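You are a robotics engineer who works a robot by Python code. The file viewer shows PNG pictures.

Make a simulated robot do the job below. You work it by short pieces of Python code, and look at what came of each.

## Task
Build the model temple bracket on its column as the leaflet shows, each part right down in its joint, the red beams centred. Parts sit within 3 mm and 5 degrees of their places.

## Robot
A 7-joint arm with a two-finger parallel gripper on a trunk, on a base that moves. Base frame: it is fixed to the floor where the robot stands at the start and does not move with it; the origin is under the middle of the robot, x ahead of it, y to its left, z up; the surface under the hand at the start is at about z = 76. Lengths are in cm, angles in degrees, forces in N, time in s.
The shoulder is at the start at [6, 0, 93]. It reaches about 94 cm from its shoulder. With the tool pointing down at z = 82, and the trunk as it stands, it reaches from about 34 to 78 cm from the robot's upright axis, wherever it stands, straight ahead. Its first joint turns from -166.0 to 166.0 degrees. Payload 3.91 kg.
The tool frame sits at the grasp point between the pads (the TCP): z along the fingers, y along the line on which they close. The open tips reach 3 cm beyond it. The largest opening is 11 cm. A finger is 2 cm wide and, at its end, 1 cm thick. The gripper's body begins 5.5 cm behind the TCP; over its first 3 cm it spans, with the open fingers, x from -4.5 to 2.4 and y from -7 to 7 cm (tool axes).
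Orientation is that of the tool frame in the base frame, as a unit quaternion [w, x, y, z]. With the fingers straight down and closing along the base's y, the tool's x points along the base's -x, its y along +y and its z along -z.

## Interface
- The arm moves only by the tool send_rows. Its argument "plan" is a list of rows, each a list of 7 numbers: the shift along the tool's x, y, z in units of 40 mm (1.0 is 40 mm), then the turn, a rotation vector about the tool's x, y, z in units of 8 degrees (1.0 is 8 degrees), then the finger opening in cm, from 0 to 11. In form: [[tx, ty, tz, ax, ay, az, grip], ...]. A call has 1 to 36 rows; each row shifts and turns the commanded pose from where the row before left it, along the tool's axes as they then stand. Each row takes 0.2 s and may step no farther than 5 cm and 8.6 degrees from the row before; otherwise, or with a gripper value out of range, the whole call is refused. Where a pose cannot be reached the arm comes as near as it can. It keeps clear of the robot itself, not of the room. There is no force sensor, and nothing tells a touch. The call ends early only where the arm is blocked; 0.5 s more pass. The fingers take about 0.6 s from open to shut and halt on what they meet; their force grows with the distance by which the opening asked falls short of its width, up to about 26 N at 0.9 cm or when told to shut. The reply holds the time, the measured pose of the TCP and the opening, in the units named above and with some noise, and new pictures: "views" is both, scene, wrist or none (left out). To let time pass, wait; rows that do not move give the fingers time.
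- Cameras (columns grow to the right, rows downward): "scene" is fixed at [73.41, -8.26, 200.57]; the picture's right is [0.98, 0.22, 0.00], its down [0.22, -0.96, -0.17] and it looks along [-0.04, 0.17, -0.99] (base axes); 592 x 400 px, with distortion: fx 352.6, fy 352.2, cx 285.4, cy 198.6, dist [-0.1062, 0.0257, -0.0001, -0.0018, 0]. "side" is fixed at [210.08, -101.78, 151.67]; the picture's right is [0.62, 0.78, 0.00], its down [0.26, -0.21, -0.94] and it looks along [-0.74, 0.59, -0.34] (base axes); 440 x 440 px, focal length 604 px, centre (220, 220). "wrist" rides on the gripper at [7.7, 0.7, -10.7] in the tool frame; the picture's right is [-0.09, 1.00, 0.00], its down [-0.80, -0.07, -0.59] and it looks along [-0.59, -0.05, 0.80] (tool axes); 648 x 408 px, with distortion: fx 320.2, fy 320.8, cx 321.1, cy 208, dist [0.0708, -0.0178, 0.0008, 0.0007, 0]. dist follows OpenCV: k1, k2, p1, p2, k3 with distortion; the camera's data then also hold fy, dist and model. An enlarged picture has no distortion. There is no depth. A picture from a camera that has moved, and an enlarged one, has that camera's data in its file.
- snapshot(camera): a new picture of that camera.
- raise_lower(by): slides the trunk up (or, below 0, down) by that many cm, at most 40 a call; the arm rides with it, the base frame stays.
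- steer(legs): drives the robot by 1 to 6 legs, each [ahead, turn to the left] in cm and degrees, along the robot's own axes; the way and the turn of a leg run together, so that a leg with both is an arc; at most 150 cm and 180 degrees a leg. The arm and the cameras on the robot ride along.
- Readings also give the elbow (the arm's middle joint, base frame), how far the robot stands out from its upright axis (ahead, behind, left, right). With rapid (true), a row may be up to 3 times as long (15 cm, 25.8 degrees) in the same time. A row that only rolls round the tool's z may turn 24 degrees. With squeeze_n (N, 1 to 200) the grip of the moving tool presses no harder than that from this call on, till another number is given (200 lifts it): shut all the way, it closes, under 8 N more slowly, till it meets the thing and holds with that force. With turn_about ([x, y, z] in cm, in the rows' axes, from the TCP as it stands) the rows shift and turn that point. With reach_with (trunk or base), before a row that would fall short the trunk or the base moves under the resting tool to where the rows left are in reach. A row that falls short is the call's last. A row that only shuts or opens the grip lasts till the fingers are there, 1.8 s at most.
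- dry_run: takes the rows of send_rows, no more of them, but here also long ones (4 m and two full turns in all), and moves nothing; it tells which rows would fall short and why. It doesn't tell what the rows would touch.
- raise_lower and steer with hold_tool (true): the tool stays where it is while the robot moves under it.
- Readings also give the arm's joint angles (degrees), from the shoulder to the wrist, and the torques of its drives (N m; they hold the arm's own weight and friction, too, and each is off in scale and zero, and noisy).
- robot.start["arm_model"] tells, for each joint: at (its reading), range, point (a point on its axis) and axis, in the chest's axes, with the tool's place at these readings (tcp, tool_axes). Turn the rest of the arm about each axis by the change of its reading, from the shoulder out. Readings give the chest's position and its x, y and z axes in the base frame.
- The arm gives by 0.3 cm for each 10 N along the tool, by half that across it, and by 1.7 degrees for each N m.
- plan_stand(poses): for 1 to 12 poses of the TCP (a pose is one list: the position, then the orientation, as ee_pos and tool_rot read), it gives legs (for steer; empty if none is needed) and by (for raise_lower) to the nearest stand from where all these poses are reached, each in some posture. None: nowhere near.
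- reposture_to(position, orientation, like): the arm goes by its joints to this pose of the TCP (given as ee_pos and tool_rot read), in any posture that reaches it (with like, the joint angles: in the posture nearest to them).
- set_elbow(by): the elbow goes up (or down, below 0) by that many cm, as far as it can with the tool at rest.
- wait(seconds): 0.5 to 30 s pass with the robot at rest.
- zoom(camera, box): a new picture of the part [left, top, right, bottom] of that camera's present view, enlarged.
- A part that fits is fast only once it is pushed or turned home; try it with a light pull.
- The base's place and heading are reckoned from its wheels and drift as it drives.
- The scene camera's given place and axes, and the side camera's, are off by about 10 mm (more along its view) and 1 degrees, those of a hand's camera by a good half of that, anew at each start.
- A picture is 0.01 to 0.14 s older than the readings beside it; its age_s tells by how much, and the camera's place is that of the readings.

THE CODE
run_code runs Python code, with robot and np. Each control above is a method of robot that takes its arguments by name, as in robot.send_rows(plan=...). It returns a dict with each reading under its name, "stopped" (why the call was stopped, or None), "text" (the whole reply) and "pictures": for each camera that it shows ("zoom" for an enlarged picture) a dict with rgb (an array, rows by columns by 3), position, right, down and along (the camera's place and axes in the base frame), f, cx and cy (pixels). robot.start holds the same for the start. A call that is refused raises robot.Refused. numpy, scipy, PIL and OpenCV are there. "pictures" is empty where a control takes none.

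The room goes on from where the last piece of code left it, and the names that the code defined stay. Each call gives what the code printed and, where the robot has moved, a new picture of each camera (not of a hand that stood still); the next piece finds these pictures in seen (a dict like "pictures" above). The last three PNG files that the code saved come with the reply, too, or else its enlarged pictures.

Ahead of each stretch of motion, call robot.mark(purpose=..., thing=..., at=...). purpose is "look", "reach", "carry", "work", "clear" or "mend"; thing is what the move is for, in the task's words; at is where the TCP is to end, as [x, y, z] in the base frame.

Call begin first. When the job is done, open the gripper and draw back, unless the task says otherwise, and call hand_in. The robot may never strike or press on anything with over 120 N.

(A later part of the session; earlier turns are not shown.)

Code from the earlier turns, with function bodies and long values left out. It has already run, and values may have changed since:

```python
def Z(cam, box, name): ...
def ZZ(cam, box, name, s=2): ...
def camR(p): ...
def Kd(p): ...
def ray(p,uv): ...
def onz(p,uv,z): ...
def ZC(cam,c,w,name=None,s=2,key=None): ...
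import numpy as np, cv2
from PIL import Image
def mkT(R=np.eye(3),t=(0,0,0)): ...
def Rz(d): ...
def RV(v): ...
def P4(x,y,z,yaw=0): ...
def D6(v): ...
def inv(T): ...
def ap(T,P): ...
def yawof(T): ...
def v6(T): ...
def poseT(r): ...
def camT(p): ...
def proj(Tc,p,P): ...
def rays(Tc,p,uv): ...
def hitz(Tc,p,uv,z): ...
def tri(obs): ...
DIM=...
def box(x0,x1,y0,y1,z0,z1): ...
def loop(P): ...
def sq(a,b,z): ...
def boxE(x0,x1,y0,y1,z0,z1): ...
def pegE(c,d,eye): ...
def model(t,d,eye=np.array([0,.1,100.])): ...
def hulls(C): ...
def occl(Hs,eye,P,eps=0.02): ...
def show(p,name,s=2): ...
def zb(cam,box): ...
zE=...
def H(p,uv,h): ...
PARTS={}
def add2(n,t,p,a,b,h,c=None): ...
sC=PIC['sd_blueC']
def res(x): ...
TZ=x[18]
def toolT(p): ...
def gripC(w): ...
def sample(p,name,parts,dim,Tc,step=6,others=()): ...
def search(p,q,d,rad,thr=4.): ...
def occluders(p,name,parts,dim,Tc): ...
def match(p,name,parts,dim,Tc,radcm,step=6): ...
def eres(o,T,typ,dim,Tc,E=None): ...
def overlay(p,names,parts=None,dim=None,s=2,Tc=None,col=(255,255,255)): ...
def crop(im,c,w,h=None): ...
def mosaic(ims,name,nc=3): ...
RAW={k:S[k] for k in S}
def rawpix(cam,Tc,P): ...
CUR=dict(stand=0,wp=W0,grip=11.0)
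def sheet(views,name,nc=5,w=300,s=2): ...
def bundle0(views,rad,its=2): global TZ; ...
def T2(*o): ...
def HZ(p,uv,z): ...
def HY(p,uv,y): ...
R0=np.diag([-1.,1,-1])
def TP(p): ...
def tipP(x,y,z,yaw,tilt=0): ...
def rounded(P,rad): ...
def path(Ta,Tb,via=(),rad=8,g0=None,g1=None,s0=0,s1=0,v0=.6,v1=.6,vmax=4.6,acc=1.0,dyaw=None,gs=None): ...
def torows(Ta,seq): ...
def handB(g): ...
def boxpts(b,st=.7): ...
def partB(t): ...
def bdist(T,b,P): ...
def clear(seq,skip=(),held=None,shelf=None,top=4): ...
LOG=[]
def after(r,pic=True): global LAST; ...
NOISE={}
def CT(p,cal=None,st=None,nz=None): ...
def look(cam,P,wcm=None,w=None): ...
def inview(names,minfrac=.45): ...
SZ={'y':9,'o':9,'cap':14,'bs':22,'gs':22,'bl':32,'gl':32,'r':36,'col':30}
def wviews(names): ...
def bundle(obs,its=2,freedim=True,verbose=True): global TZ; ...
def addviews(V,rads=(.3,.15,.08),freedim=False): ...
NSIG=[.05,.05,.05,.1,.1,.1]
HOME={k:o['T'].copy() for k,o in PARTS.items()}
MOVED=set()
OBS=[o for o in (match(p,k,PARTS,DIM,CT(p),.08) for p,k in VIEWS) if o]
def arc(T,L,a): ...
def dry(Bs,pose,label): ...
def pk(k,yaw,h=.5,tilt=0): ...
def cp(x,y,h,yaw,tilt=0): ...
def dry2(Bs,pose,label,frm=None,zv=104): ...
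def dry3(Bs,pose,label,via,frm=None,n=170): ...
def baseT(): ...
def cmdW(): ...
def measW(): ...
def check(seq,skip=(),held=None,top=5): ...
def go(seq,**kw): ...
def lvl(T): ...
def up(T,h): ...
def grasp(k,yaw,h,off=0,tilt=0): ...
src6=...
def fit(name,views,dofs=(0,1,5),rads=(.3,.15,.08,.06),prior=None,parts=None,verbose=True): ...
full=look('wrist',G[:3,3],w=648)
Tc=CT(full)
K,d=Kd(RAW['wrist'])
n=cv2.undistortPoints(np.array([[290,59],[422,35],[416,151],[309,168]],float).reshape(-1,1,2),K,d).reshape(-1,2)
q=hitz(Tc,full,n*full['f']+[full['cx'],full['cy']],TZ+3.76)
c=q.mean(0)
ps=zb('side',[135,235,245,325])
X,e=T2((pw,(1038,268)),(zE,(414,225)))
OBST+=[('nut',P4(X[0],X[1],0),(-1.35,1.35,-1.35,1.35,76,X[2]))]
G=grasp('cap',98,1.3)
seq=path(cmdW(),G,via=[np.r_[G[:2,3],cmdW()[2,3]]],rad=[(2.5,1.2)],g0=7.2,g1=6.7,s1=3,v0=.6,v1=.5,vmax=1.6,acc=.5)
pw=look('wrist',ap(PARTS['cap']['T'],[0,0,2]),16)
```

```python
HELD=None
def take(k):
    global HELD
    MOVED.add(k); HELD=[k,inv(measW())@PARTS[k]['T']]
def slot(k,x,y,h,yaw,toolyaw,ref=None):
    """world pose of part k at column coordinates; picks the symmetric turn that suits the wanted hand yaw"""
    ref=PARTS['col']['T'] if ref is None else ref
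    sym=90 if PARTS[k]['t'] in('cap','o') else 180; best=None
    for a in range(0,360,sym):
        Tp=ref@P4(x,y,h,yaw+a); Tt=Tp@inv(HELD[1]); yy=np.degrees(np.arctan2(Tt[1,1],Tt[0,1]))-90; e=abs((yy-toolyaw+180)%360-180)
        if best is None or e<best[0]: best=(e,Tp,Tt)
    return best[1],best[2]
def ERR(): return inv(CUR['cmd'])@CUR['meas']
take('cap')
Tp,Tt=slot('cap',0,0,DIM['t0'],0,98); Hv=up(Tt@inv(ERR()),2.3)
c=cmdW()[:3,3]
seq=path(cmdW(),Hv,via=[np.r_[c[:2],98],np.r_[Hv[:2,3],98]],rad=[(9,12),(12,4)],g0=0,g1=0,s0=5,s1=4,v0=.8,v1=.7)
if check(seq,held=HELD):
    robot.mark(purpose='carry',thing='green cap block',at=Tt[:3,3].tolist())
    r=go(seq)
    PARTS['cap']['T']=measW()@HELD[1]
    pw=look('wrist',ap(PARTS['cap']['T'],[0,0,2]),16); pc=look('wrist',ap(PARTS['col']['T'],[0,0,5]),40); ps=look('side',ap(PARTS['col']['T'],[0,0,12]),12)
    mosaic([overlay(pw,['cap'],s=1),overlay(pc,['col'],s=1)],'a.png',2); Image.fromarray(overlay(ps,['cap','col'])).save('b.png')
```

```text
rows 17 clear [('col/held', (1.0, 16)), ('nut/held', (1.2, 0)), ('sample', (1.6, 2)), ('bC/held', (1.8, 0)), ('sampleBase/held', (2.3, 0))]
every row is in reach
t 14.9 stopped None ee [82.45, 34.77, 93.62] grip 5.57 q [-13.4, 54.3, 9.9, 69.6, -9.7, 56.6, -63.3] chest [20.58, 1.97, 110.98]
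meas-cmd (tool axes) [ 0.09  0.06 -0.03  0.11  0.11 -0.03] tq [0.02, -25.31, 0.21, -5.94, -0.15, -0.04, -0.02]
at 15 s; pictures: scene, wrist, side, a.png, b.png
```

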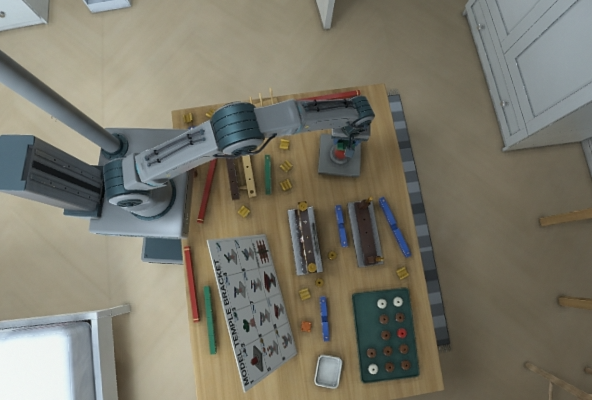

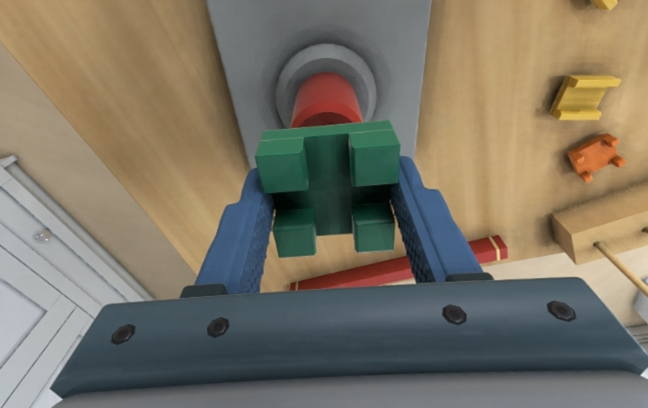

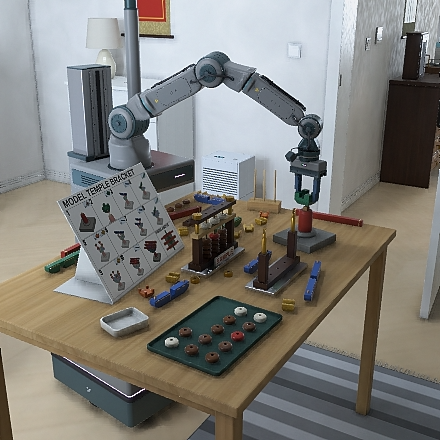

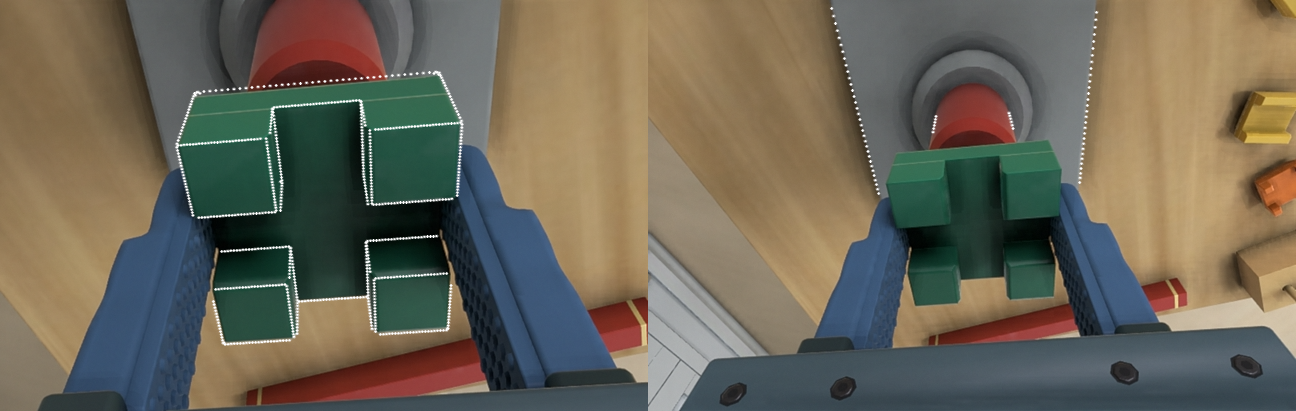

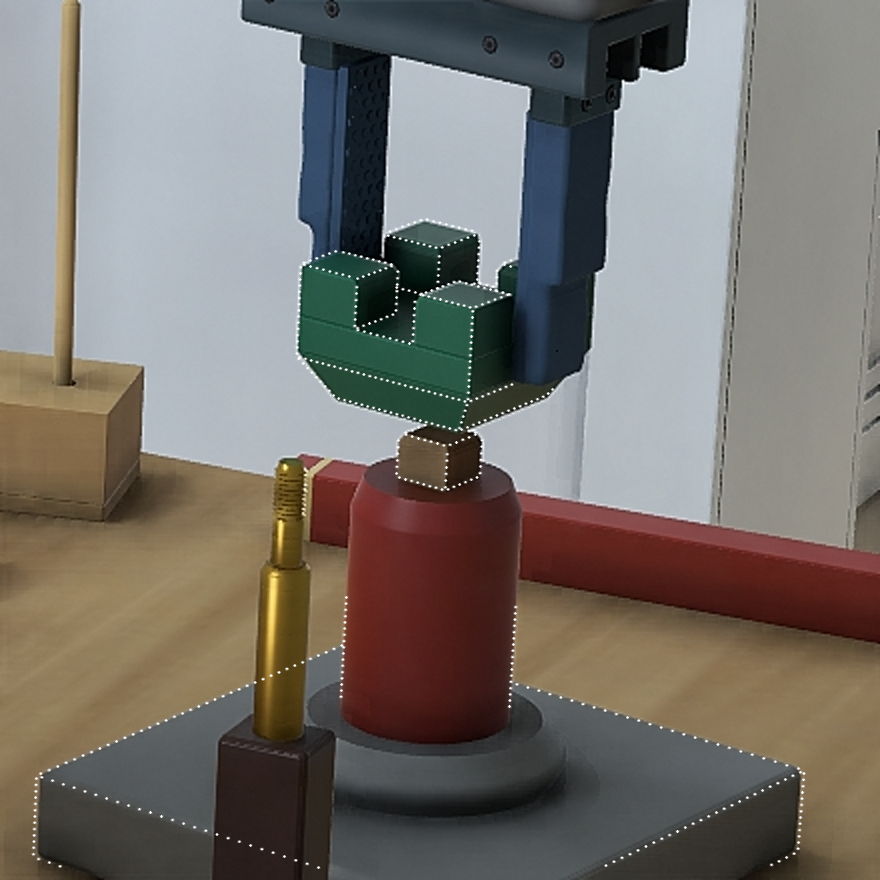

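```python
src7=r'''
def locate(wstat,hviews=(),rads=(.25,.12,.07,.05),hp=(.15,.04,.06,.3,1.,.3),nsig=None,quiet=False):
    """wstat: (wrist picture, still part); hviews: pictures of the held part. Solves the hand's pose and the part's seat in the hand."""
    k=len(LOG); nz=NOISE.get(k,np.zeros(6)).copy(); h=np.zeros(6); M=measW(); H0=HELD[1] if HELD else None; nsig=np.array(nsig or NSIG)
    def pT(nz,h):
        T=M@D6(nz); c=mkT(t=(0,0,2.5)); return T@c@D6(h)@inv(c)@H0
    for rad in rads:
        NOISE[k]=nz
        if HELD: PARTS[HELD[0]]['T']=pT(nz,h)
        for p in list(hviews)+[p for p,_ in wstat]: p['tool']=M@D6(nz)
        obs=[m for m in([match(p,n,PARTS,DIM,CT(p),rad,5) for p,n in wstat]+[match(p,HELD[0],PARTS,DIM,CT(p),rad,5) for p in hviews]) if m]
        for it in range(2):
            A=np.diag(1/np.r_[nsig,hp]**2); b=-np.r_[nz,h]/np.r_[nsig,hp]**2; med=[]
            for m in obs:
                p=m['p']; o=PARTS[m['name']]; held=bool(HELD) and m['name']==HELD[0]
                E=model(o['t'],DIM,ap(inv(o['T']),CT(p)[:3,3]))[1]
                f=lambda x:eres(m,pT(x[:6],x[6:]) if held else o['T'],o['t'],DIM,CT(p,nz=x[:6]),E)
                x=np.r_[nz,h]; r=f(x); J=np.array([(f(x+1e-3*np.eye(12)[j])-r)/1e-3 if(j<6 or held) else 0*r for j in range(12)]).T
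                sg=max(.5,.02*m['sc']); c=max(sg,rad*m['sc']*.25); w=m['w']/(1+(r/c)**2)/sg**2*min(1,25/len(r))
                A+=J.T@(J*w[:,None]); b-=J.T@(w*r); med.append((m['name'],p['cam'][:2],len(r),round(float(np.median(abs(r))/m['sc']),3)))
            d=np.linalg.solve(A,b); nz=nz+d[:6]; h=h+d[6:]
    NOISE[k]=nz
    if HELD: PARTS[HELD[0]]['T']=pT(nz,h); HELD[1]=inv(M@D6(nz))@pT(nz,h)
    if not quiet: print('hand',nz.round(3),'seat',h.round(3),'sd',np.sqrt(np.diag(np.linalg.inv(A))).round(2)); print(med)
def trueW(): return measW()@D6(NOISE.get(len(LOG),np.zeros(6)))
def take(k):
    global HELD
    MOVED.add(k); HELD=[k,inv(trueW())@PARTS[k]['T']]
def ERR(): return inv(cmdW())@trueW()
def rel(k,T=None): return v6(inv(PARTS['col']['T'] if T is None else T)@PARTS[k]['T'])
'''
open('tk7.py','w').write(src7); exec(src7)
DIM['c1']=1.33; DIM['cS']=5.53; DIM['c3']=3.72
pS=look('scene',ap(PARTS['col']['T'],[0,0,12]),12)
vis=[k for k in inview([k for k in PARTS if k!='cap'],.3)]; print(vis)
WV=wviews(vis)
locate(WV+[(pc,'col')],[pw,ps,pS])
print('cap vs slot',v6(inv(Tp)@PARTS['cap']['T']))
mosaic([overlay(pw,['cap'],s=1),overlay(pS,['cap','col'],s=1),overlay(ps,['cap','col'],s=1)]+[overlay(p,[k],s=1) for p,k in WV],'a.png',3)
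```

```text
['o1', 'y3', 'r2']
hand [ 0.    0.02 -0.07 -0.02  0.04  0.  ] seat [-0.04 -0.    0.07  0.08  0.39 -0.09] sd [0.01 0.01 0.01 0.03 0.02 0.02 0.01 0.01 0.02 0.19 0.19 0.13]
[('o1', 'wr', 416, 0.009), ('y3', 'wr', 450, 0.013), ('r2', 'wr', 51, 0.008), ('col', 'wr', 69, 0.019), ('cap', 'wr', 414, 0.008), ('cap', 'si', 157, 0.031), ('cap', 'sc', 69, 0.024)]
cap vs slot [-0.06  0.    2.25 -0.27 -0.33  0.06]
at 15 s; pictures: a.png
```

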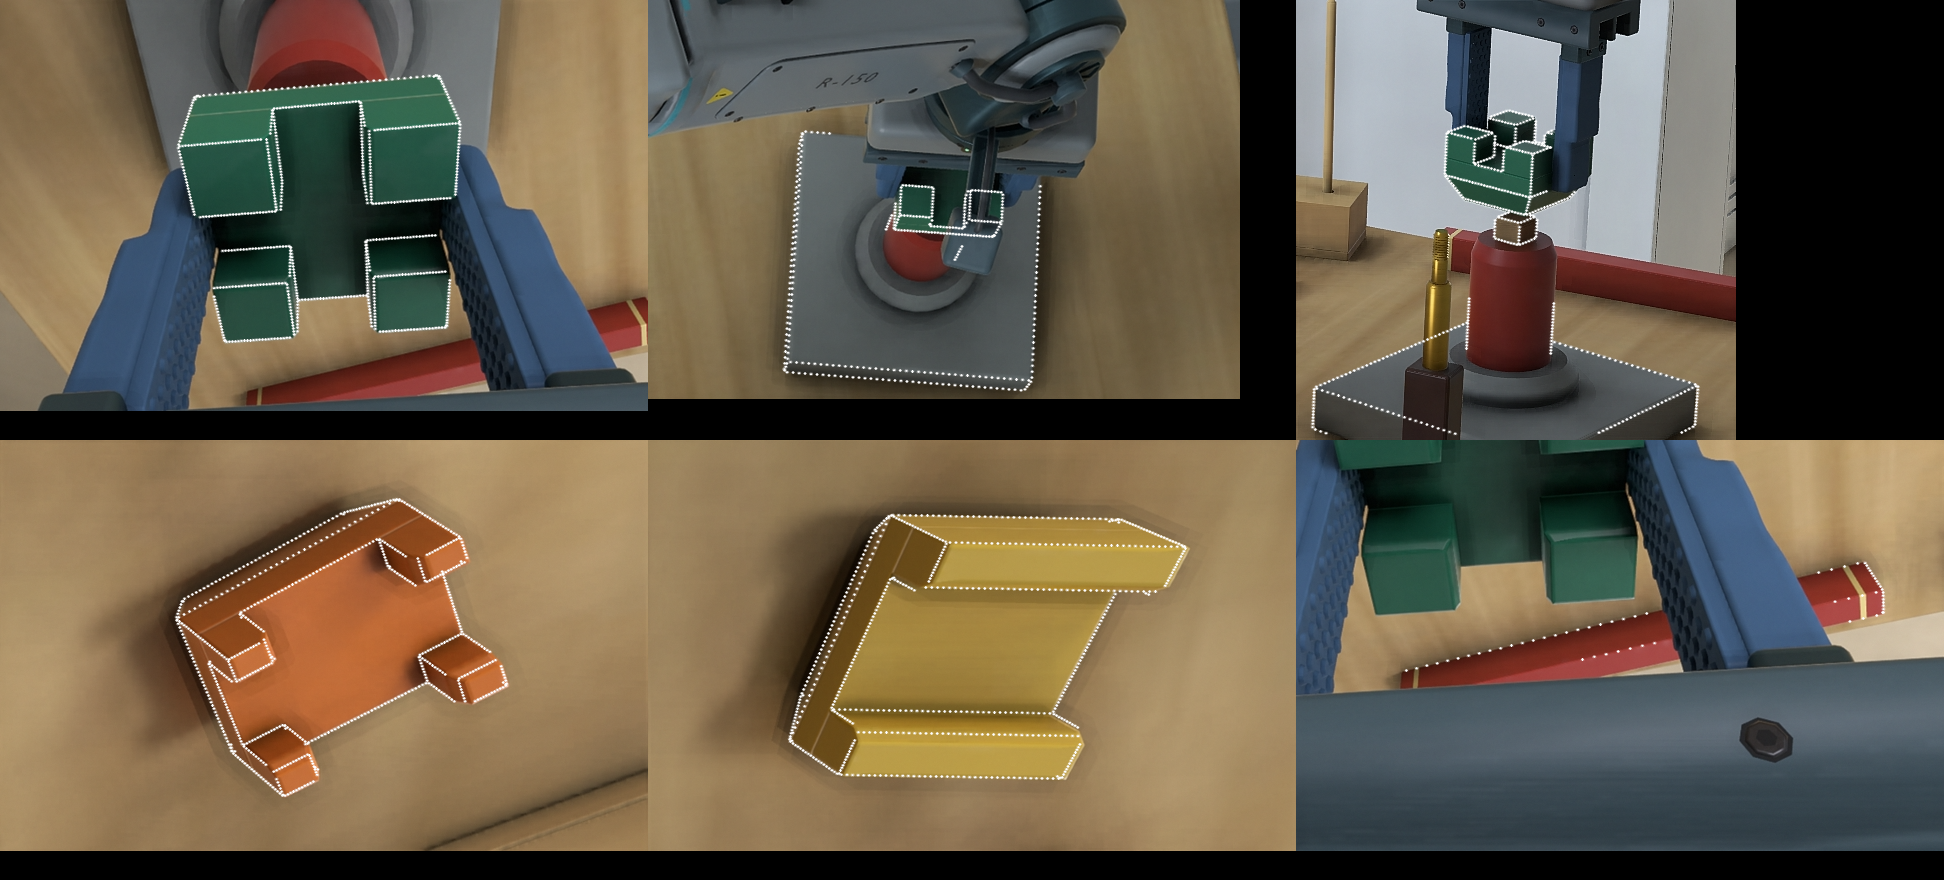

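```python
def keep(V): OBS.extend(o for o in (match(p,k,PARTS,DIM,CT(p),.07) for p,k in V if k not in MOVED) if o)
keep(WV)
def lower(Tp,press=.05,slow=1.3,vs=.45):
    """rows that bring the held part from where it hangs to Tp"""
    Tn=Tp@inv(PARTS[HELD[0]]['T'])@cmdW(); c=cmdW(); h=c[2,3]-Tn[2,3]; g=CUR['g']; hs=[]; z=h-.25
    while z>-press+.12: hs.append(z); z-=vs if z<slow+.6 else .8
    return [(up(Tn,z),g) for z in hs+[-press]]
seq=lower(Tp); print([round(s[0][2,3],2) for s in seq])
robot.mark(purpose='carry',thing='green cap block',at=seq[-1][0][:3,3].tolist())
r=go(seq)
PARTS['cap']['T']=measW()@HELD[1]
pw=look('wrist',ap(PARTS['cap']['T'],[0,0,2]),16); ps=look('side',ap(PARTS['col']['T'],[0,0,12]),12)
WV=wviews(inview([k for k in PARTS if k!='cap'],.3))
locate(WV,[pw,ps]); print('cap vs slot',v6(inv(Tp)@PARTS['cap']['T']))
show(ps,'a.png')
```

```text
[np.float64(93.3), np.float64(92.5), np.float64(92.05), np.float64(91.6), np.float64(91.25)]
t 16.2 stopped None ee [82.54, 34.79, 91.47] grip 5.57 q [-13.4, 56.6, 9.8, 68.9, -9.8, 55.4, -63.3] chest [20.57, 1.96, 110.99]
meas-cmd (tool axes) [ 0.04  0.05 -0.19  0.06  0.41 -0.09] tq [-0.36, -23.61, 0.13, -5.13, -0.2, -0.29, -0.01]
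hand [ 0.06  0.02  0.02 -0.07  0.02 -0.  ] seat [ 0.   -0.   -0.    0.03  0.   -0.  ] sd [0.02 0.02 0.02 0.05 0.07 0.04 0.02 0.01 0.02 0.2  0.2  0.13]
[('o1', 'wr', 447, 0.009), ('y3', 'wr', 455, 0.018), ('cap', 'wr', 415, 0.007), ('cap', 'si', 157, 0.027)]
cap vs slot [ 0.   -0.02  0.03 -0.27  0.08  0.07]
at 16 s; pictures: scene, wrist, side, a.png
```

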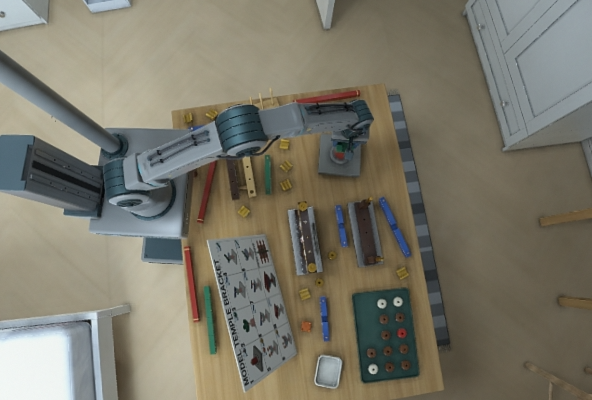

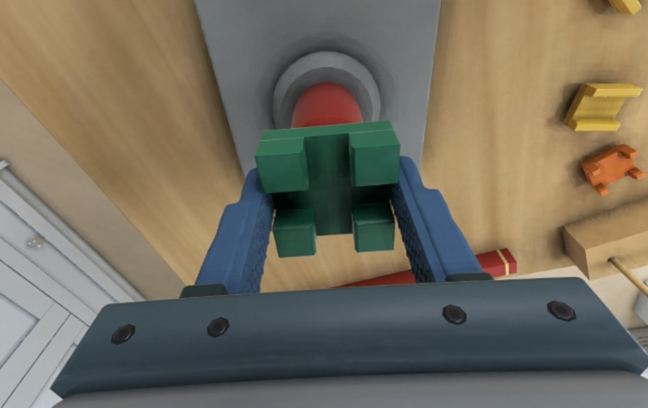

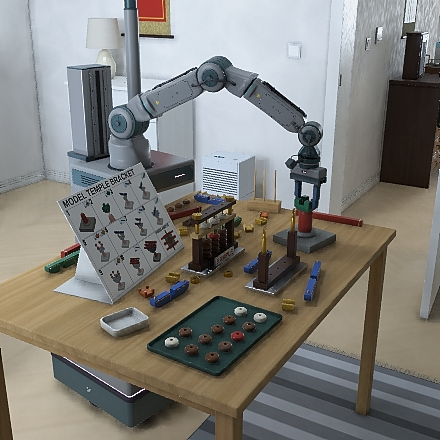

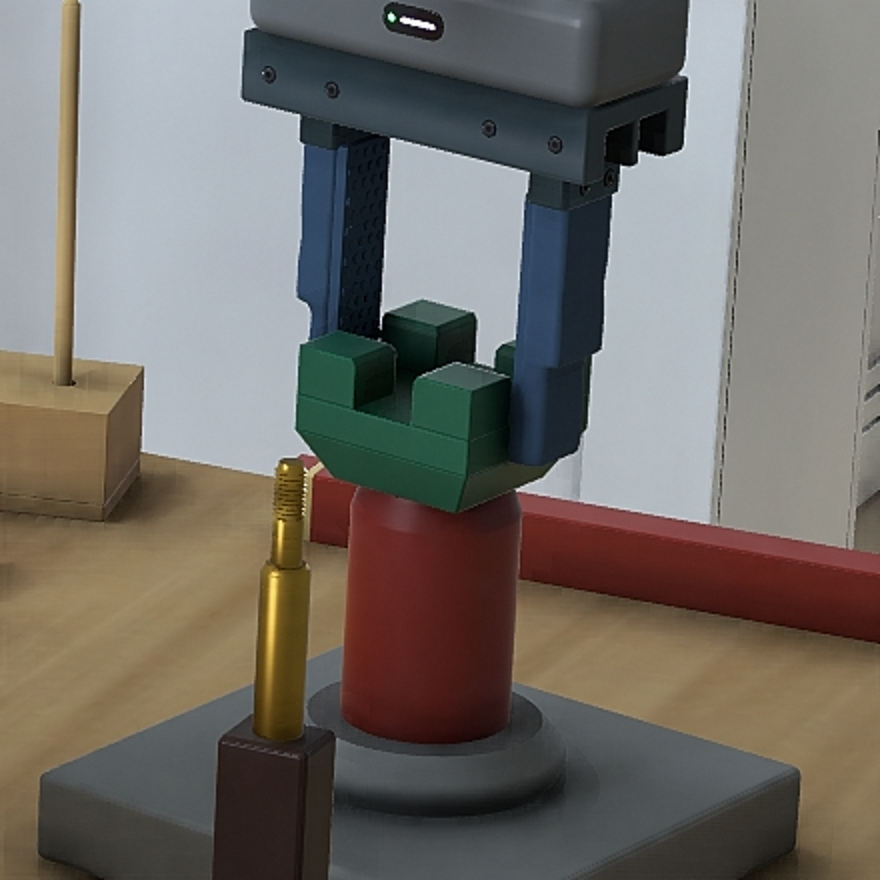

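```python
src8=r'''
def grasp(k,yaw,h,off=0,tilt=0):
    T=PARTS[k]['T']; y=yawof(T); y+=90*np.round((yaw-y)/90); c=ap(T,[0,0,h])-off*Rz(y)[:,0]; return TP(tipP(*c,y,tilt))
def flat(T): return P4(*T[:3,3],yawof(T))
def leave(Hv,gopen,g1,via,rad,s0=3,s1=3,dyaw=None):
    c=cmdW(); seq=path(c,Hv,via=via,rad=rad,g0=gopen,g1=g1,s0=s0,s1=s1,v0=.7,v1=.8,dyaw=dyaw)
    return [(c,gopen)]+seq
def drop():
    global HELD
    HELD=None
def seepick(k,name='a.png',others=True):
    vis=[n for n in inview([n for n in PARTS if n!=k and (n not in MOVED)],.4)] if others else []
    WV=wviews(vis); pw=wviews([k])[0][0]
    locate(WV+[(pw,k)],rads=(.3,.15,.07,.05)); fit(k,[pw]); keep(WV+[(pw,k)]); MOVED.add(k)
    mosaic([overlay(pw,[k],s=1)]+[overlay(p,[n],s=1) for p,n in WV][:1],name,2); return pw
def down(G,g,n=None):
    Gc=G@inv(ERR()); c=cmdW(); h=c[2,3]-Gc[2,3]
    seq=path(c,Gc,via=[up(Gc,h*.8)[:3,3]],rad=[(2,.8)],g0=CUR['g'],g1=g,s1=h*.6,v0=.8,v1=.5,vmax=1.6,acc=.5)
    return seq+[(Gc,g),(Gc,0)]
'''
open('tk8.py','w').write(src8); exec(src8)
PARTS['cap']['T']=flat(PARTS['cap']['T']); drop()
G=grasp('bA',21,1.6,1.5); Hv=up(G,3.2); c=cmdW()[:3,3]
seq=leave(Hv,6.8,3.6,[c+[0,0,7],np.r_[Hv[:2,3],93]],[(3.5,10),(12,7)],s0=4,s1=4)
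if check(seq[3:]+[(G,3.6)],skip=['bA']) and check(seq):
    robot.mark(purpose='clear',thing='green cap block',at=seq[3][0][:3,3].tolist())
    print([s[0][:3,3].round(1) for s in seq])
```

```text
rows 16 clear [('shelf', (1.1, 12)), ('y2', (1.9, 15)), ('cap', (3.2, 0)), ('y1', (3.4, 15)), ('rods', (5.5, 7))]
every row is in reach
rows 18 clear [('cap', (0.6, 1)), ('shelf', (1.1, 15)), ('col', (1.7, 0)), ('bA', (1.7, 17)), ('y2', (3.4, 17))]
every row is in reach
[array([82.6, 34.9, 91.3]), array([82.6, 34.9, 92.5]), array([82.6, 34.9, 94.6]), array([80.8, 34.8, 96.9]), array([76.7, 34.7, 97.5]), array([72.2, 34.6, 97.2]), array([67.7, 34.5, 96.7]), array([63.2, 34.4, 96.3]), array([58.7, 34.2, 95.8]), array([54.1, 34.1, 95.3]), array([49.6, 34. , 94.9]), array([45.1, 33.9, 94.4]), array([40.6, 33.8, 93.8]), array([36.3, 33.7, 92.5]), array([33. , 33.6, 90.1]), array([31.7, 33.6, 87.2]), array([31.6, 33.6, 85. ]), array([31.6, 33.6, 83.8])]
at 16 s; pictures: scene, wrist, side
```

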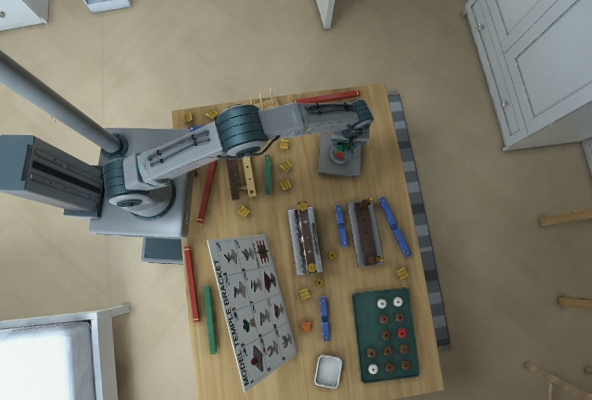

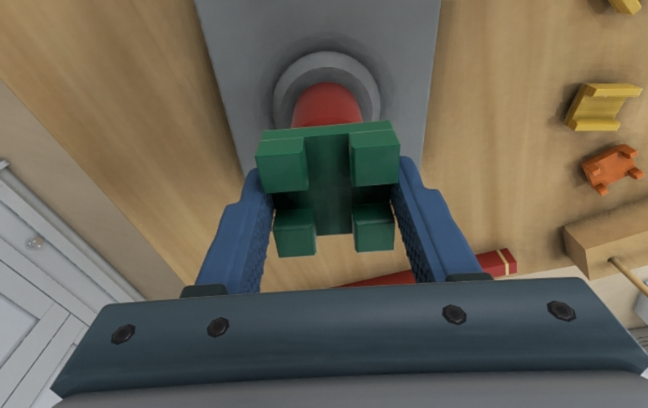

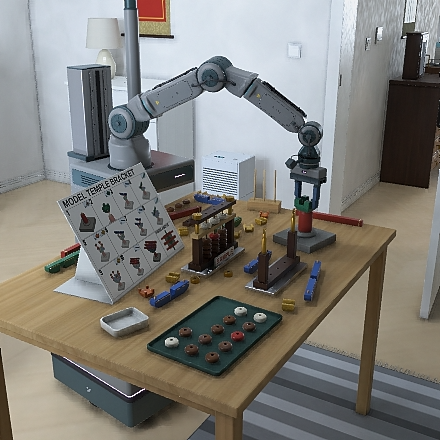

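```python
def letgo(thing,g):
    robot.mark(purpose='clear',thing=thing,at=cmdW()[:3,3].tolist()); go([(cmdW(),g)]); drop()
letgo('green cap block',6.8)
seq=leave(Hv,6.8,3.6,[c+[0,0,7],np.r_[Hv[0,3],Hv[1,3]+1.5,93]],[(3.5,10),(12,7)],s0=4,s1=4)[1:]
robot.mark(purpose='reach',thing='short blue arm',at=G[:3,3].tolist())
go(seq)
pw=seepick('bA')
def seeasm(names,name='b.png',dofs=(0,1,2,5),wr=()):
    cc=np.mean([PARTS[k]['T'][:3,3] for k in names],0)+[0,0,1]
    w=max(12,*[SZ[PARTS[k]['t']]*.75 for k in names])
    ps=look('side',cc,w); pS=look('scene',cc,w*1.6)
    for k in names:
        fit(k,[ps,pS]+list(wr),dofs,rads=(.2,.1,.07)); print('   ',k,'on column',rel(k).round(2))
    mosaic([overlay(ps,names),crop(overlay(pS,names,s=3),proj(CT(pS),pS,cc)*3,880)],name,2)
seeasm(['cap'])
```

```text
t 16.8 stopped None ee [82.41, 34.73, 91.22] grip 6.77 q [-13.1, 56.5, 10.0, 69.6, -9.6, 54.8, -63.5] chest [20.58, 1.98, 110.98]
meas-cmd (tool axes) [ 0.09  0.22  0.02 -0.06 -0.11 -0.14] tq [0.1, -24.56, 0.39, -6.09, -0.11, 0.03, -0.03]
t 20.6 stopped None ee [31.57, 33.51, 83.8] grip 3.68 q [-70.2, 36.8, -0.5, 141.1, 10.2, 2.3, 49.1] chest [20.57, 2.0, 110.99]
meas-cmd (tool axes) [ 0.17 -0.09 -0.11 -0.01  0.35 -0.04] tq [-0.02, -15.14, -0.99, -0.29, -0.26, -0.06, -0.06]
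hand [-0.19 -0.06 -0.06  0.03 -0.09  0.04] seat [0. 0. 0. 0. 0. 0.] sd [0.01 0.01 0.02 0.09 0.08 0.04 0.15 0.04 0.06 0.3  1.   0.3 ]
[('y1', 'wr', 186, 0.011), ('y2', 'wr', 262, 0.017), ('bA', 'wr', 200, 0.011)]
bA moved [-0.05 -0.    0.    0.    0.   -0.02] sd [0.01 0.   0.04] res [0.01] n [209]
cap moved [-0.01  0.02 -0.02  0.    0.   -0.17] sd [0.01 0.01 0.01 0.16] res [0.025, 0.03] n [213, 180]
    cap on column [-0.01 -0.   10.98  0.    0.   -0.11]
at 21 s; pictures: scene, wrist, side, a.png, b.png
```

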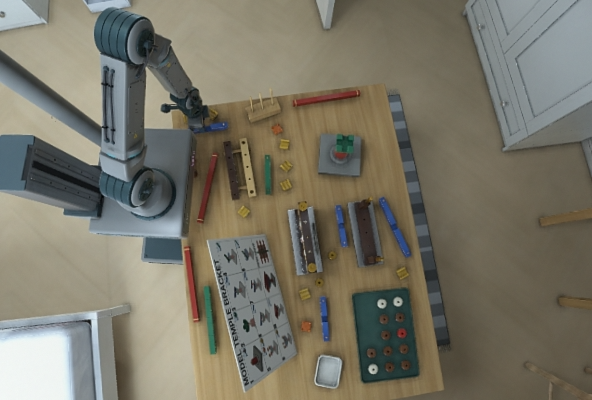

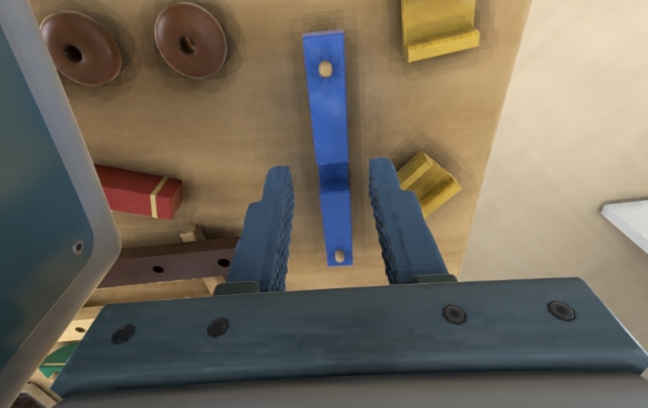

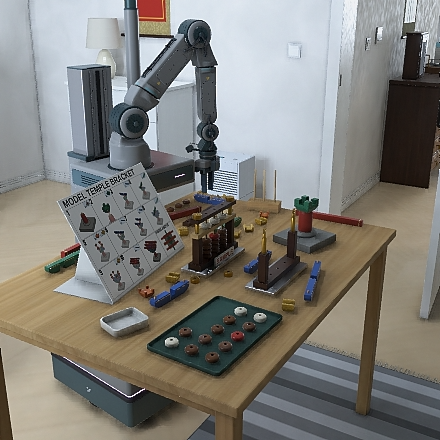

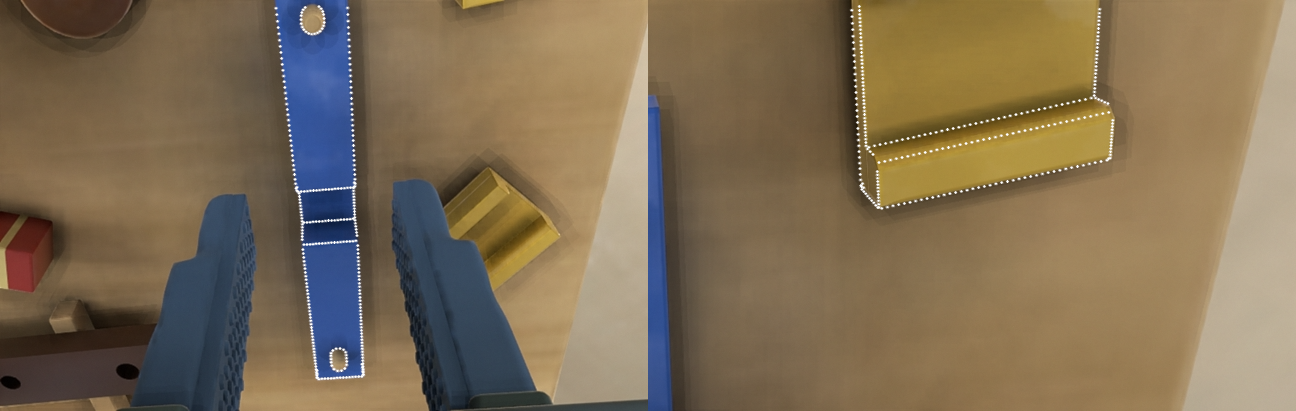

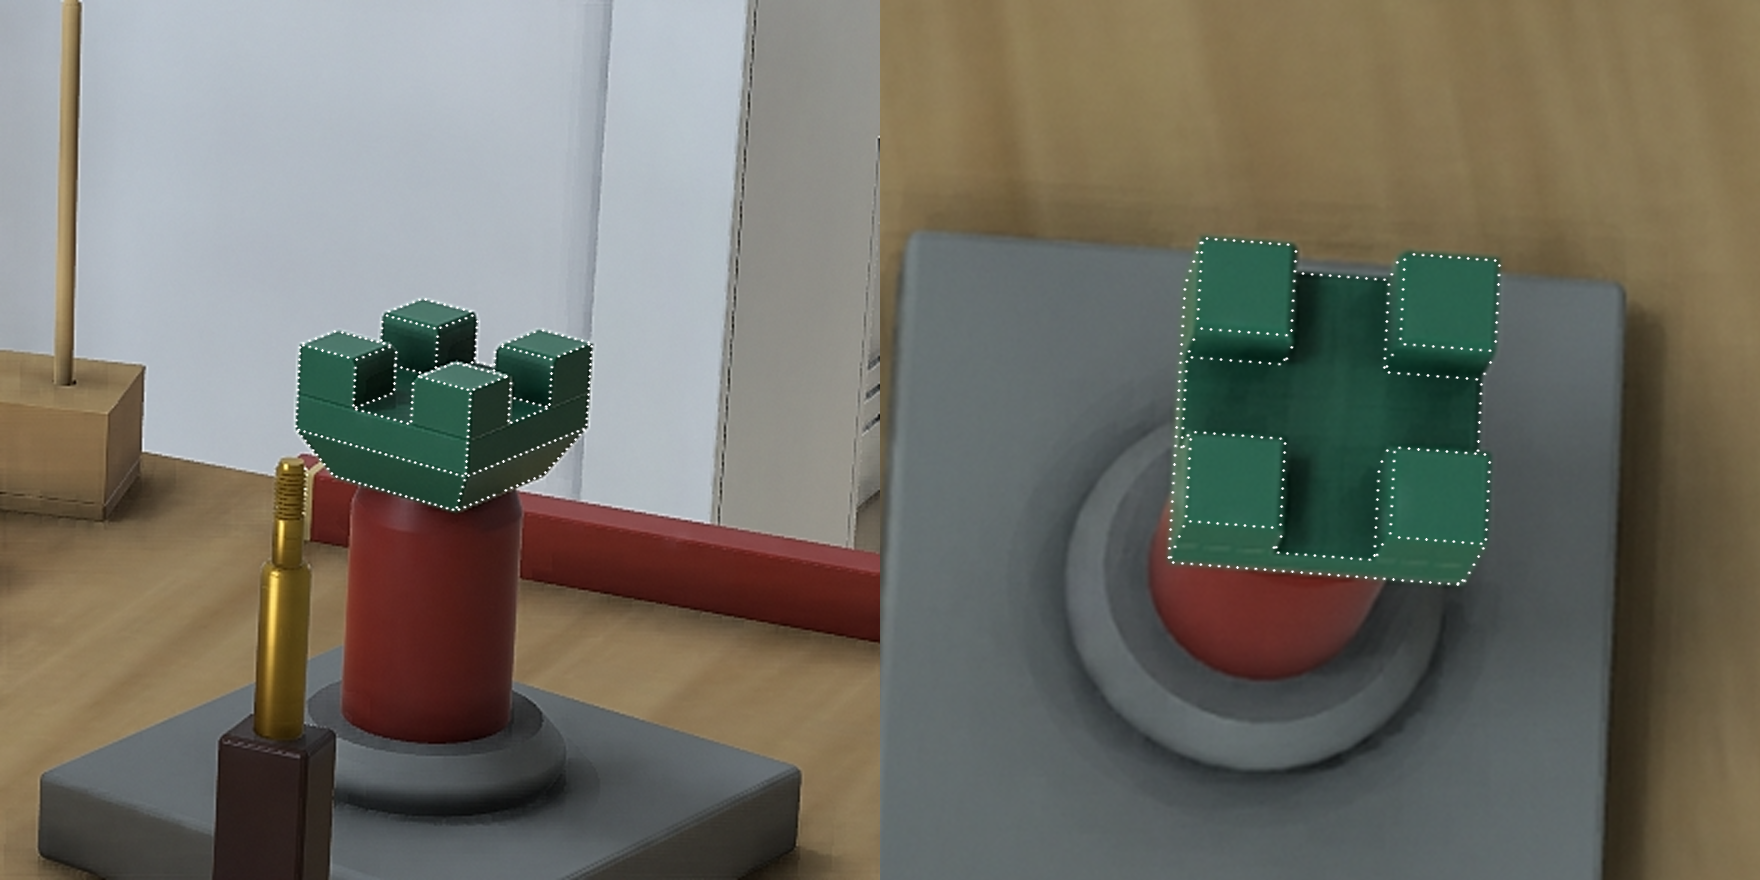

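```python
G=grasp('bA',21,1.6,1.5); seq=down(G,3.2)
def gripit(k,thing,seq,N=16):
    robot.mark(purpose='reach',thing=thing,at=seq[-1][0][:3,3].tolist()); go(seq,squeeze_n=N)
    vis=[n for n in inview([n for n in PARTS if n!=k and n not in MOVED],.4)]
    WV=wviews(vis); pw=hview(k)
    if WV: locate(WV,rads=(.3,.15,.07,.05))
    fit(k,[pw]); take(k); print('in hand',v6(mkT(R0)@HELD[1]).round(2))
    return pw
def hview(k):
    t=PARTS[k]['t']; c=ap(PARTS[k]['T'],[0,0,1.5])
    return look('wrist',c,w=648) if t in('bs','gs','bl','gl','r') else look('wrist',c,10)
if check(seq,skip=['bA']):
    pw=gripit('bA','short blue arm',seq); Image.fromarray(overlay(pw,['bA'])).save('a.png')
```

```text
rows 6 clear [('shelf', (1.2, 0)), ('y2', (2.0, 2)), ('y1', (3.3, 2)), ('planks', (6.2, 4)), ('r1', (7.4, 3))]
every row is in reach
t 22.6 stopped None ee [31.37, 33.6, 80.37] grip 1.72 q [-70.2, 43.3, 0.2, 139.4, 10.7, -2.7, 49.2] chest [20.57, 1.97, 110.98]
meas-cmd (tool axes) [ 0.17  0.04  0.07  0.17  0.11 -0.08] tq [0.13, -15.99, -0.86, -0.02, -0.16, -0.04, -0.01]
hand [-0.1  -0.09 -0.15 -0.02 -0.14 -0.18] seat [0. 0. 0. 0. 0. 0.] sd [0.01 0.01 0.02 0.1  0.09 0.07 0.15 0.04 0.06 0.3  1.   0.3 ]
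[('y1', 'wr', 237, 0.031), ('y2', 'wr', 279, 0.011)]
bA moved [-0.08  0.1   0.    0.    0.    0.15] sd [0.01 0.01 0.08] res [0.01] n [105]
in hand [ 1.49  0.   -4.52  0.13  0.29 -0.11]
at 23 s; pictures: scene, wrist, side, a.png
```

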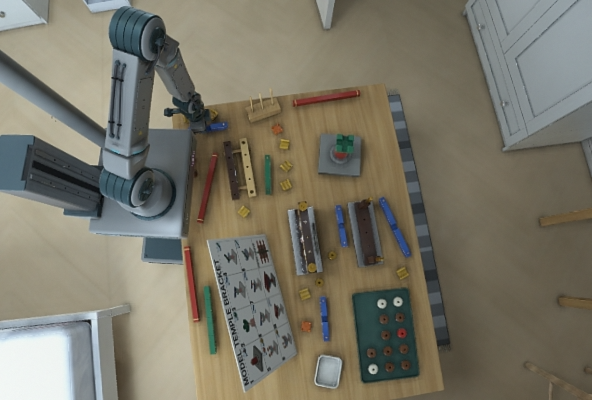

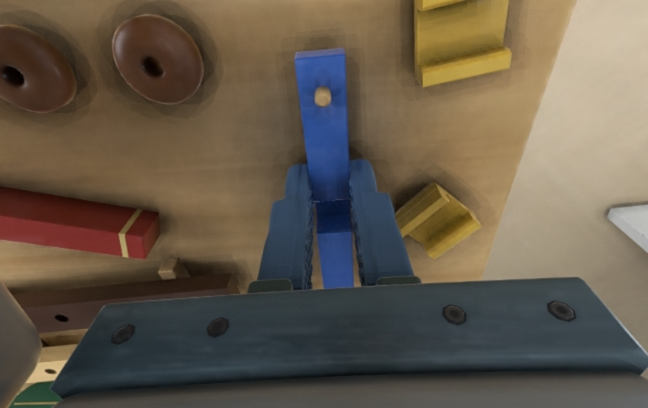

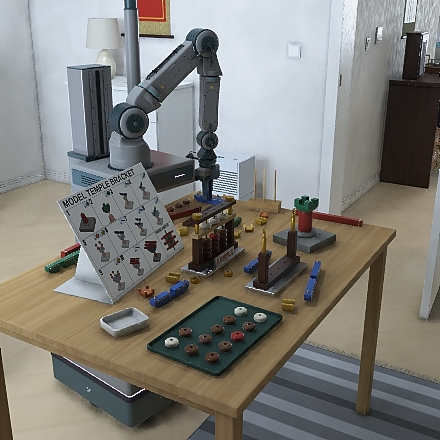

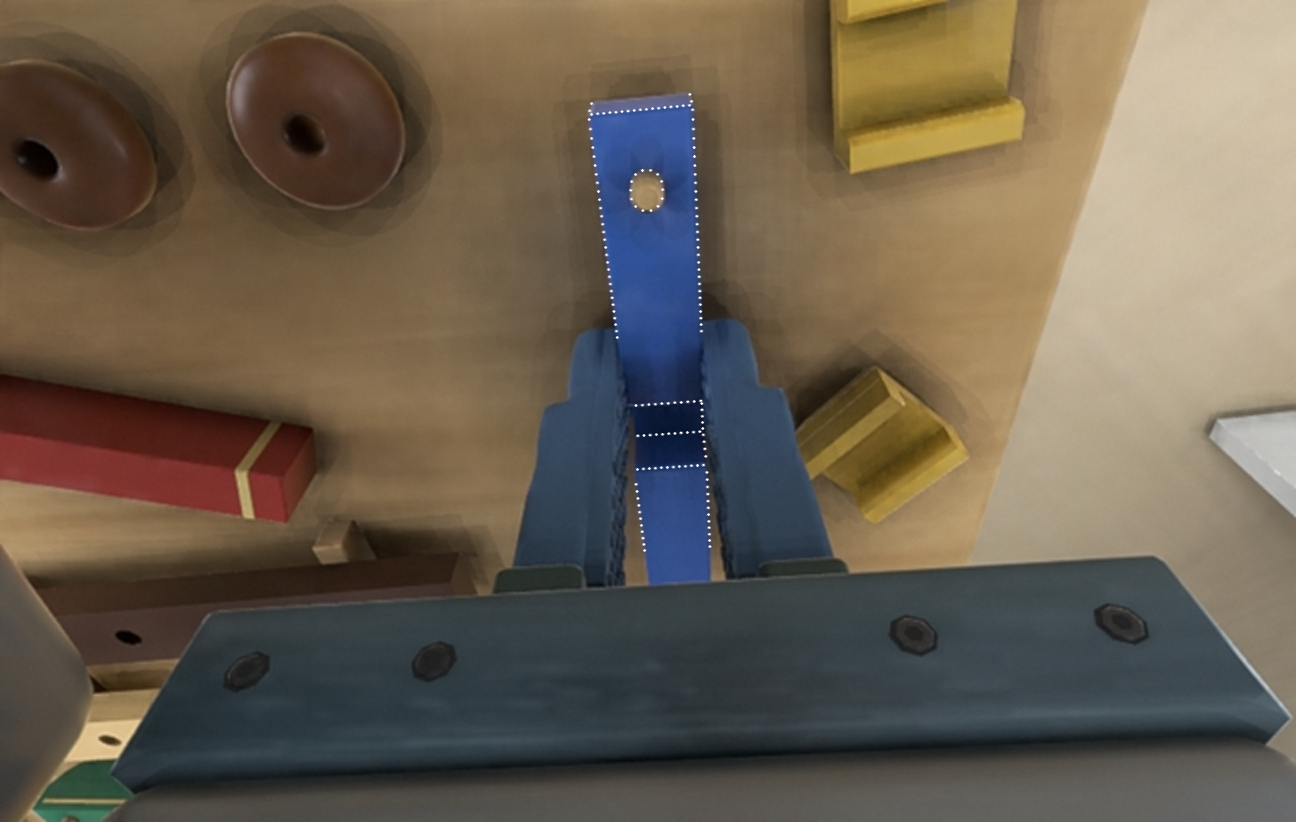

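```python
ASM=['col','cap']
def hoverlook(Tp,name='a.png',stat=None,hp=(.15,.04,.06,.3,1.,.3),usescene=True):
    k=HELD[0]; PARTS[k]['T']=measW()@HELD[1]; t=PARTS[k]['t']
    pw=hview(k); cc=ap(PARTS[k]['T'],[0,0,0]); ps=look('side',cc,max(12,SZ[t]*.75)); pS=look('scene',cc,max(12,SZ[t]*1.2))
    vis=inview([n for n in PARTS if n!=k and (n not in MOVED or n in ASM)],.25) if stat is None else stat
    WV=[(hview(n) if n in ASM and n!='col' else wviews([n])[0][0],n) for n in vis]
    locate(WV,[pw,ps]+([pS] if usescene else []),hp=hp); keep(WV)
    d=v6(inv(Tp)@PARTS[k]['T']); print(k,'vs slot',d.round(2),' on column',rel(k)[:3].round(2))
    near=[k]+[n for n in ASM if n!='col']
    a=overlay(pw,near,s=2); b=overlay(ps,near,s=2); mosaic([a[:,200:1100],b],name,2)
    return pw,ps,pS
z1=rel('cap')[2]+DIM['c2']
Tp,Tt=slot('bA',0,0,DIM['c2'],90,98,ref=PARTS['cap']['T']); Hv=up(Tt,2.2); c=cmdW()[:3,3]
seq=path(cmdW(),Hv,via=[c+[0,.8,12],np.r_[Hv[:2,3]-[4,0],100]],rad=[(8,12),(14,4)],g0=0,g1=0,s0=12,s1=4,v0=.8,v1=.7)
if check(seq,held=HELD):
    robot.mark(purpose='carry',thing='short blue arm',at=Tt[:3,3].tolist()); go(seq); pw,ps,pS=hoverlook(Tp)
```

```text
rows 18 clear [('cap/held', (0.8, 17)), ('shelf', (1.3, 0)), ('y2/held', (2.2, 0)), ('cap', (2.3, 17)), ('y1/held', (2.6, 0))]
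every row is in reach
t 26.7 stopped None ee [82.64, 33.08, 96.14] grip 1.72 q [-11.6, 51.4, 10.1, 70.8, -8.9, 58.1, -65.0] chest [20.58, 1.98, 110.97]
meas-cmd (tool axes) [ 0.01  0.01 -0.17 -0.06 -0.03  0.05] tq [-0.36, -24.53, -0.2, -5.61, -0.26, -0.14, 0.05]
hand [ 0.08  0.02  0.03 -0.04 -0.06  0.  ] seat [-0.02  0.01  0.04 -0.02 -0.05  0.03] sd [0.01 0.01 0.01 0.02 0.02 0.01 0.01 0.01 0.01 0.21 0.09 0.07]
[('o1', 'wr', 368, 0.012), ('y3', 'wr', 425, 0.019), ('y4', 'wr', 157, 0.012), ('r2', 'wr', 56, 0.022), ('col', 'wr', 129, 0.02), ('cap', 'wr', 176, 0.009), ('bA', 'wr', 111, 0.012), ('bA', 'si', 112, 0.017), ('bA', 'sc', 50, 0.014)]
bA vs slot [-0.06  0.05  2.31  0.12 -0.14 -0.08]  on column [-0.06 -0.06 15.63]
at 27 s; pictures: scene, wrist, side, a.png
```

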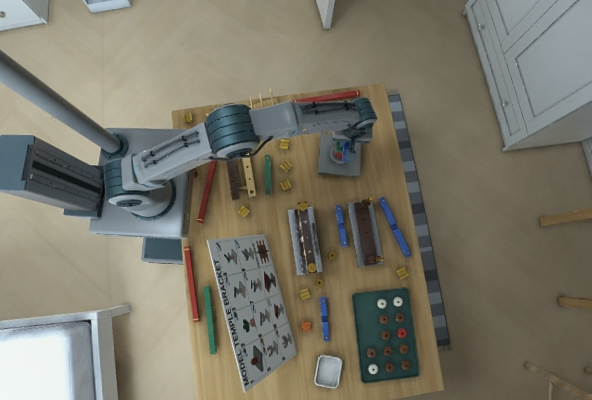

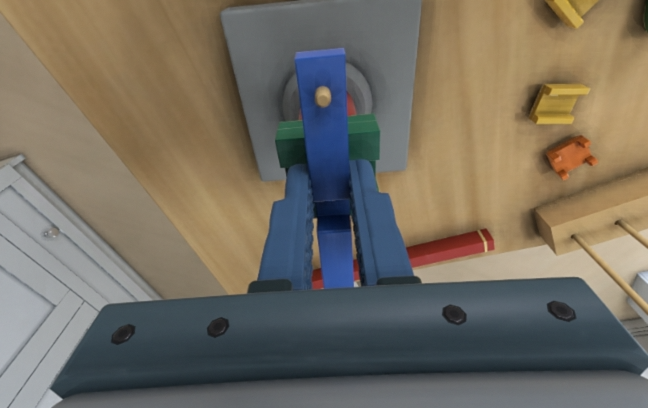

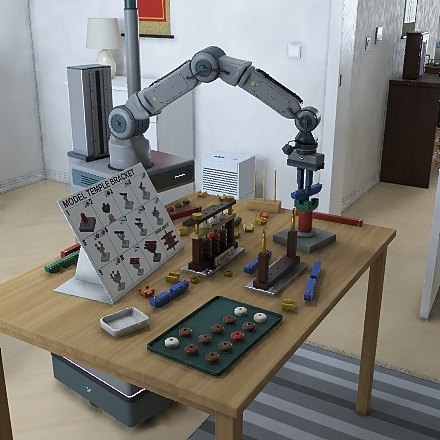

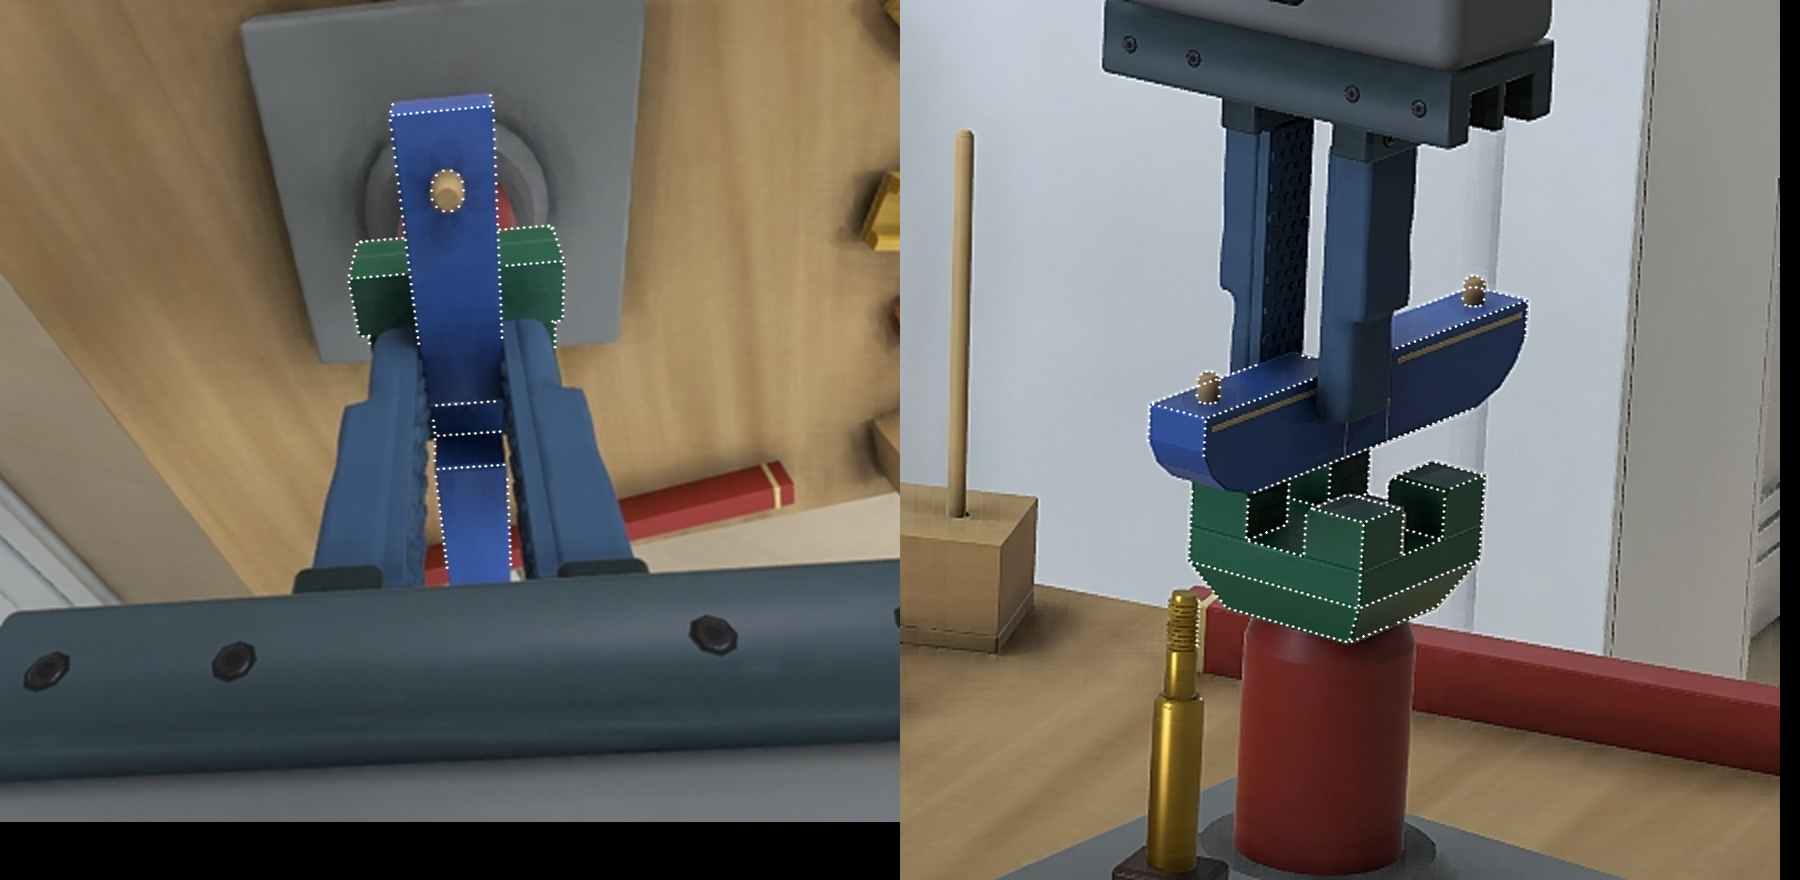

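```python
seq=lower(Tp,press=.03)
robot.mark(purpose='carry',thing='short blue arm',at=seq[-1][0][:3,3].tolist()); go(seq)
pw,ps,pS=hoverlook(Tp)
```

```text
t 28.1 stopped None ee [82.65, 33.19, 93.88] grip 1.72 q [-12.1, 53.5, 9.7, 71.0, -9.4, 56.1, -64.5] chest [20.57, 1.96, 110.97]
meas-cmd (tool axes) [-0.07  0.06 -0.07 -0.17  0.32  0.15] tq [0.38, -23.79, -0.19, -5.11, -0.32, 0.01, 0.04]
hand [ 0.14 -0.   -0.07  0.   -0.05 -0.01] seat [ 0.   -0.   -0.02  0.01 -0.35 -0.03] sd [0.01 0.01 0.01 0.02 0.02 0.01 0.01 0.01 0.01 0.22 0.09 0.07]
[('o1', 'wr', 407, 0.009), ('y3', 'wr', 452, 0.021), ('y4', 'wr', 197, 0.009), ('r2', 'wr', 45, 0.017), ('col', 'wr', 137, 0.021), ('cap', 'wr', 188, 0.007), ('bA', 'wr', 111, 0.011), ('bA', 'si', 93, 0.014), ('bA', 'sc', 45, 0.009)]
bA vs slot [ 0.01  0.02 -0.01  0.05  0.01 -0.07]  on column [-0.03  0.01 13.32]
at 28 s; pictures: scene, wrist, side, a.png
```

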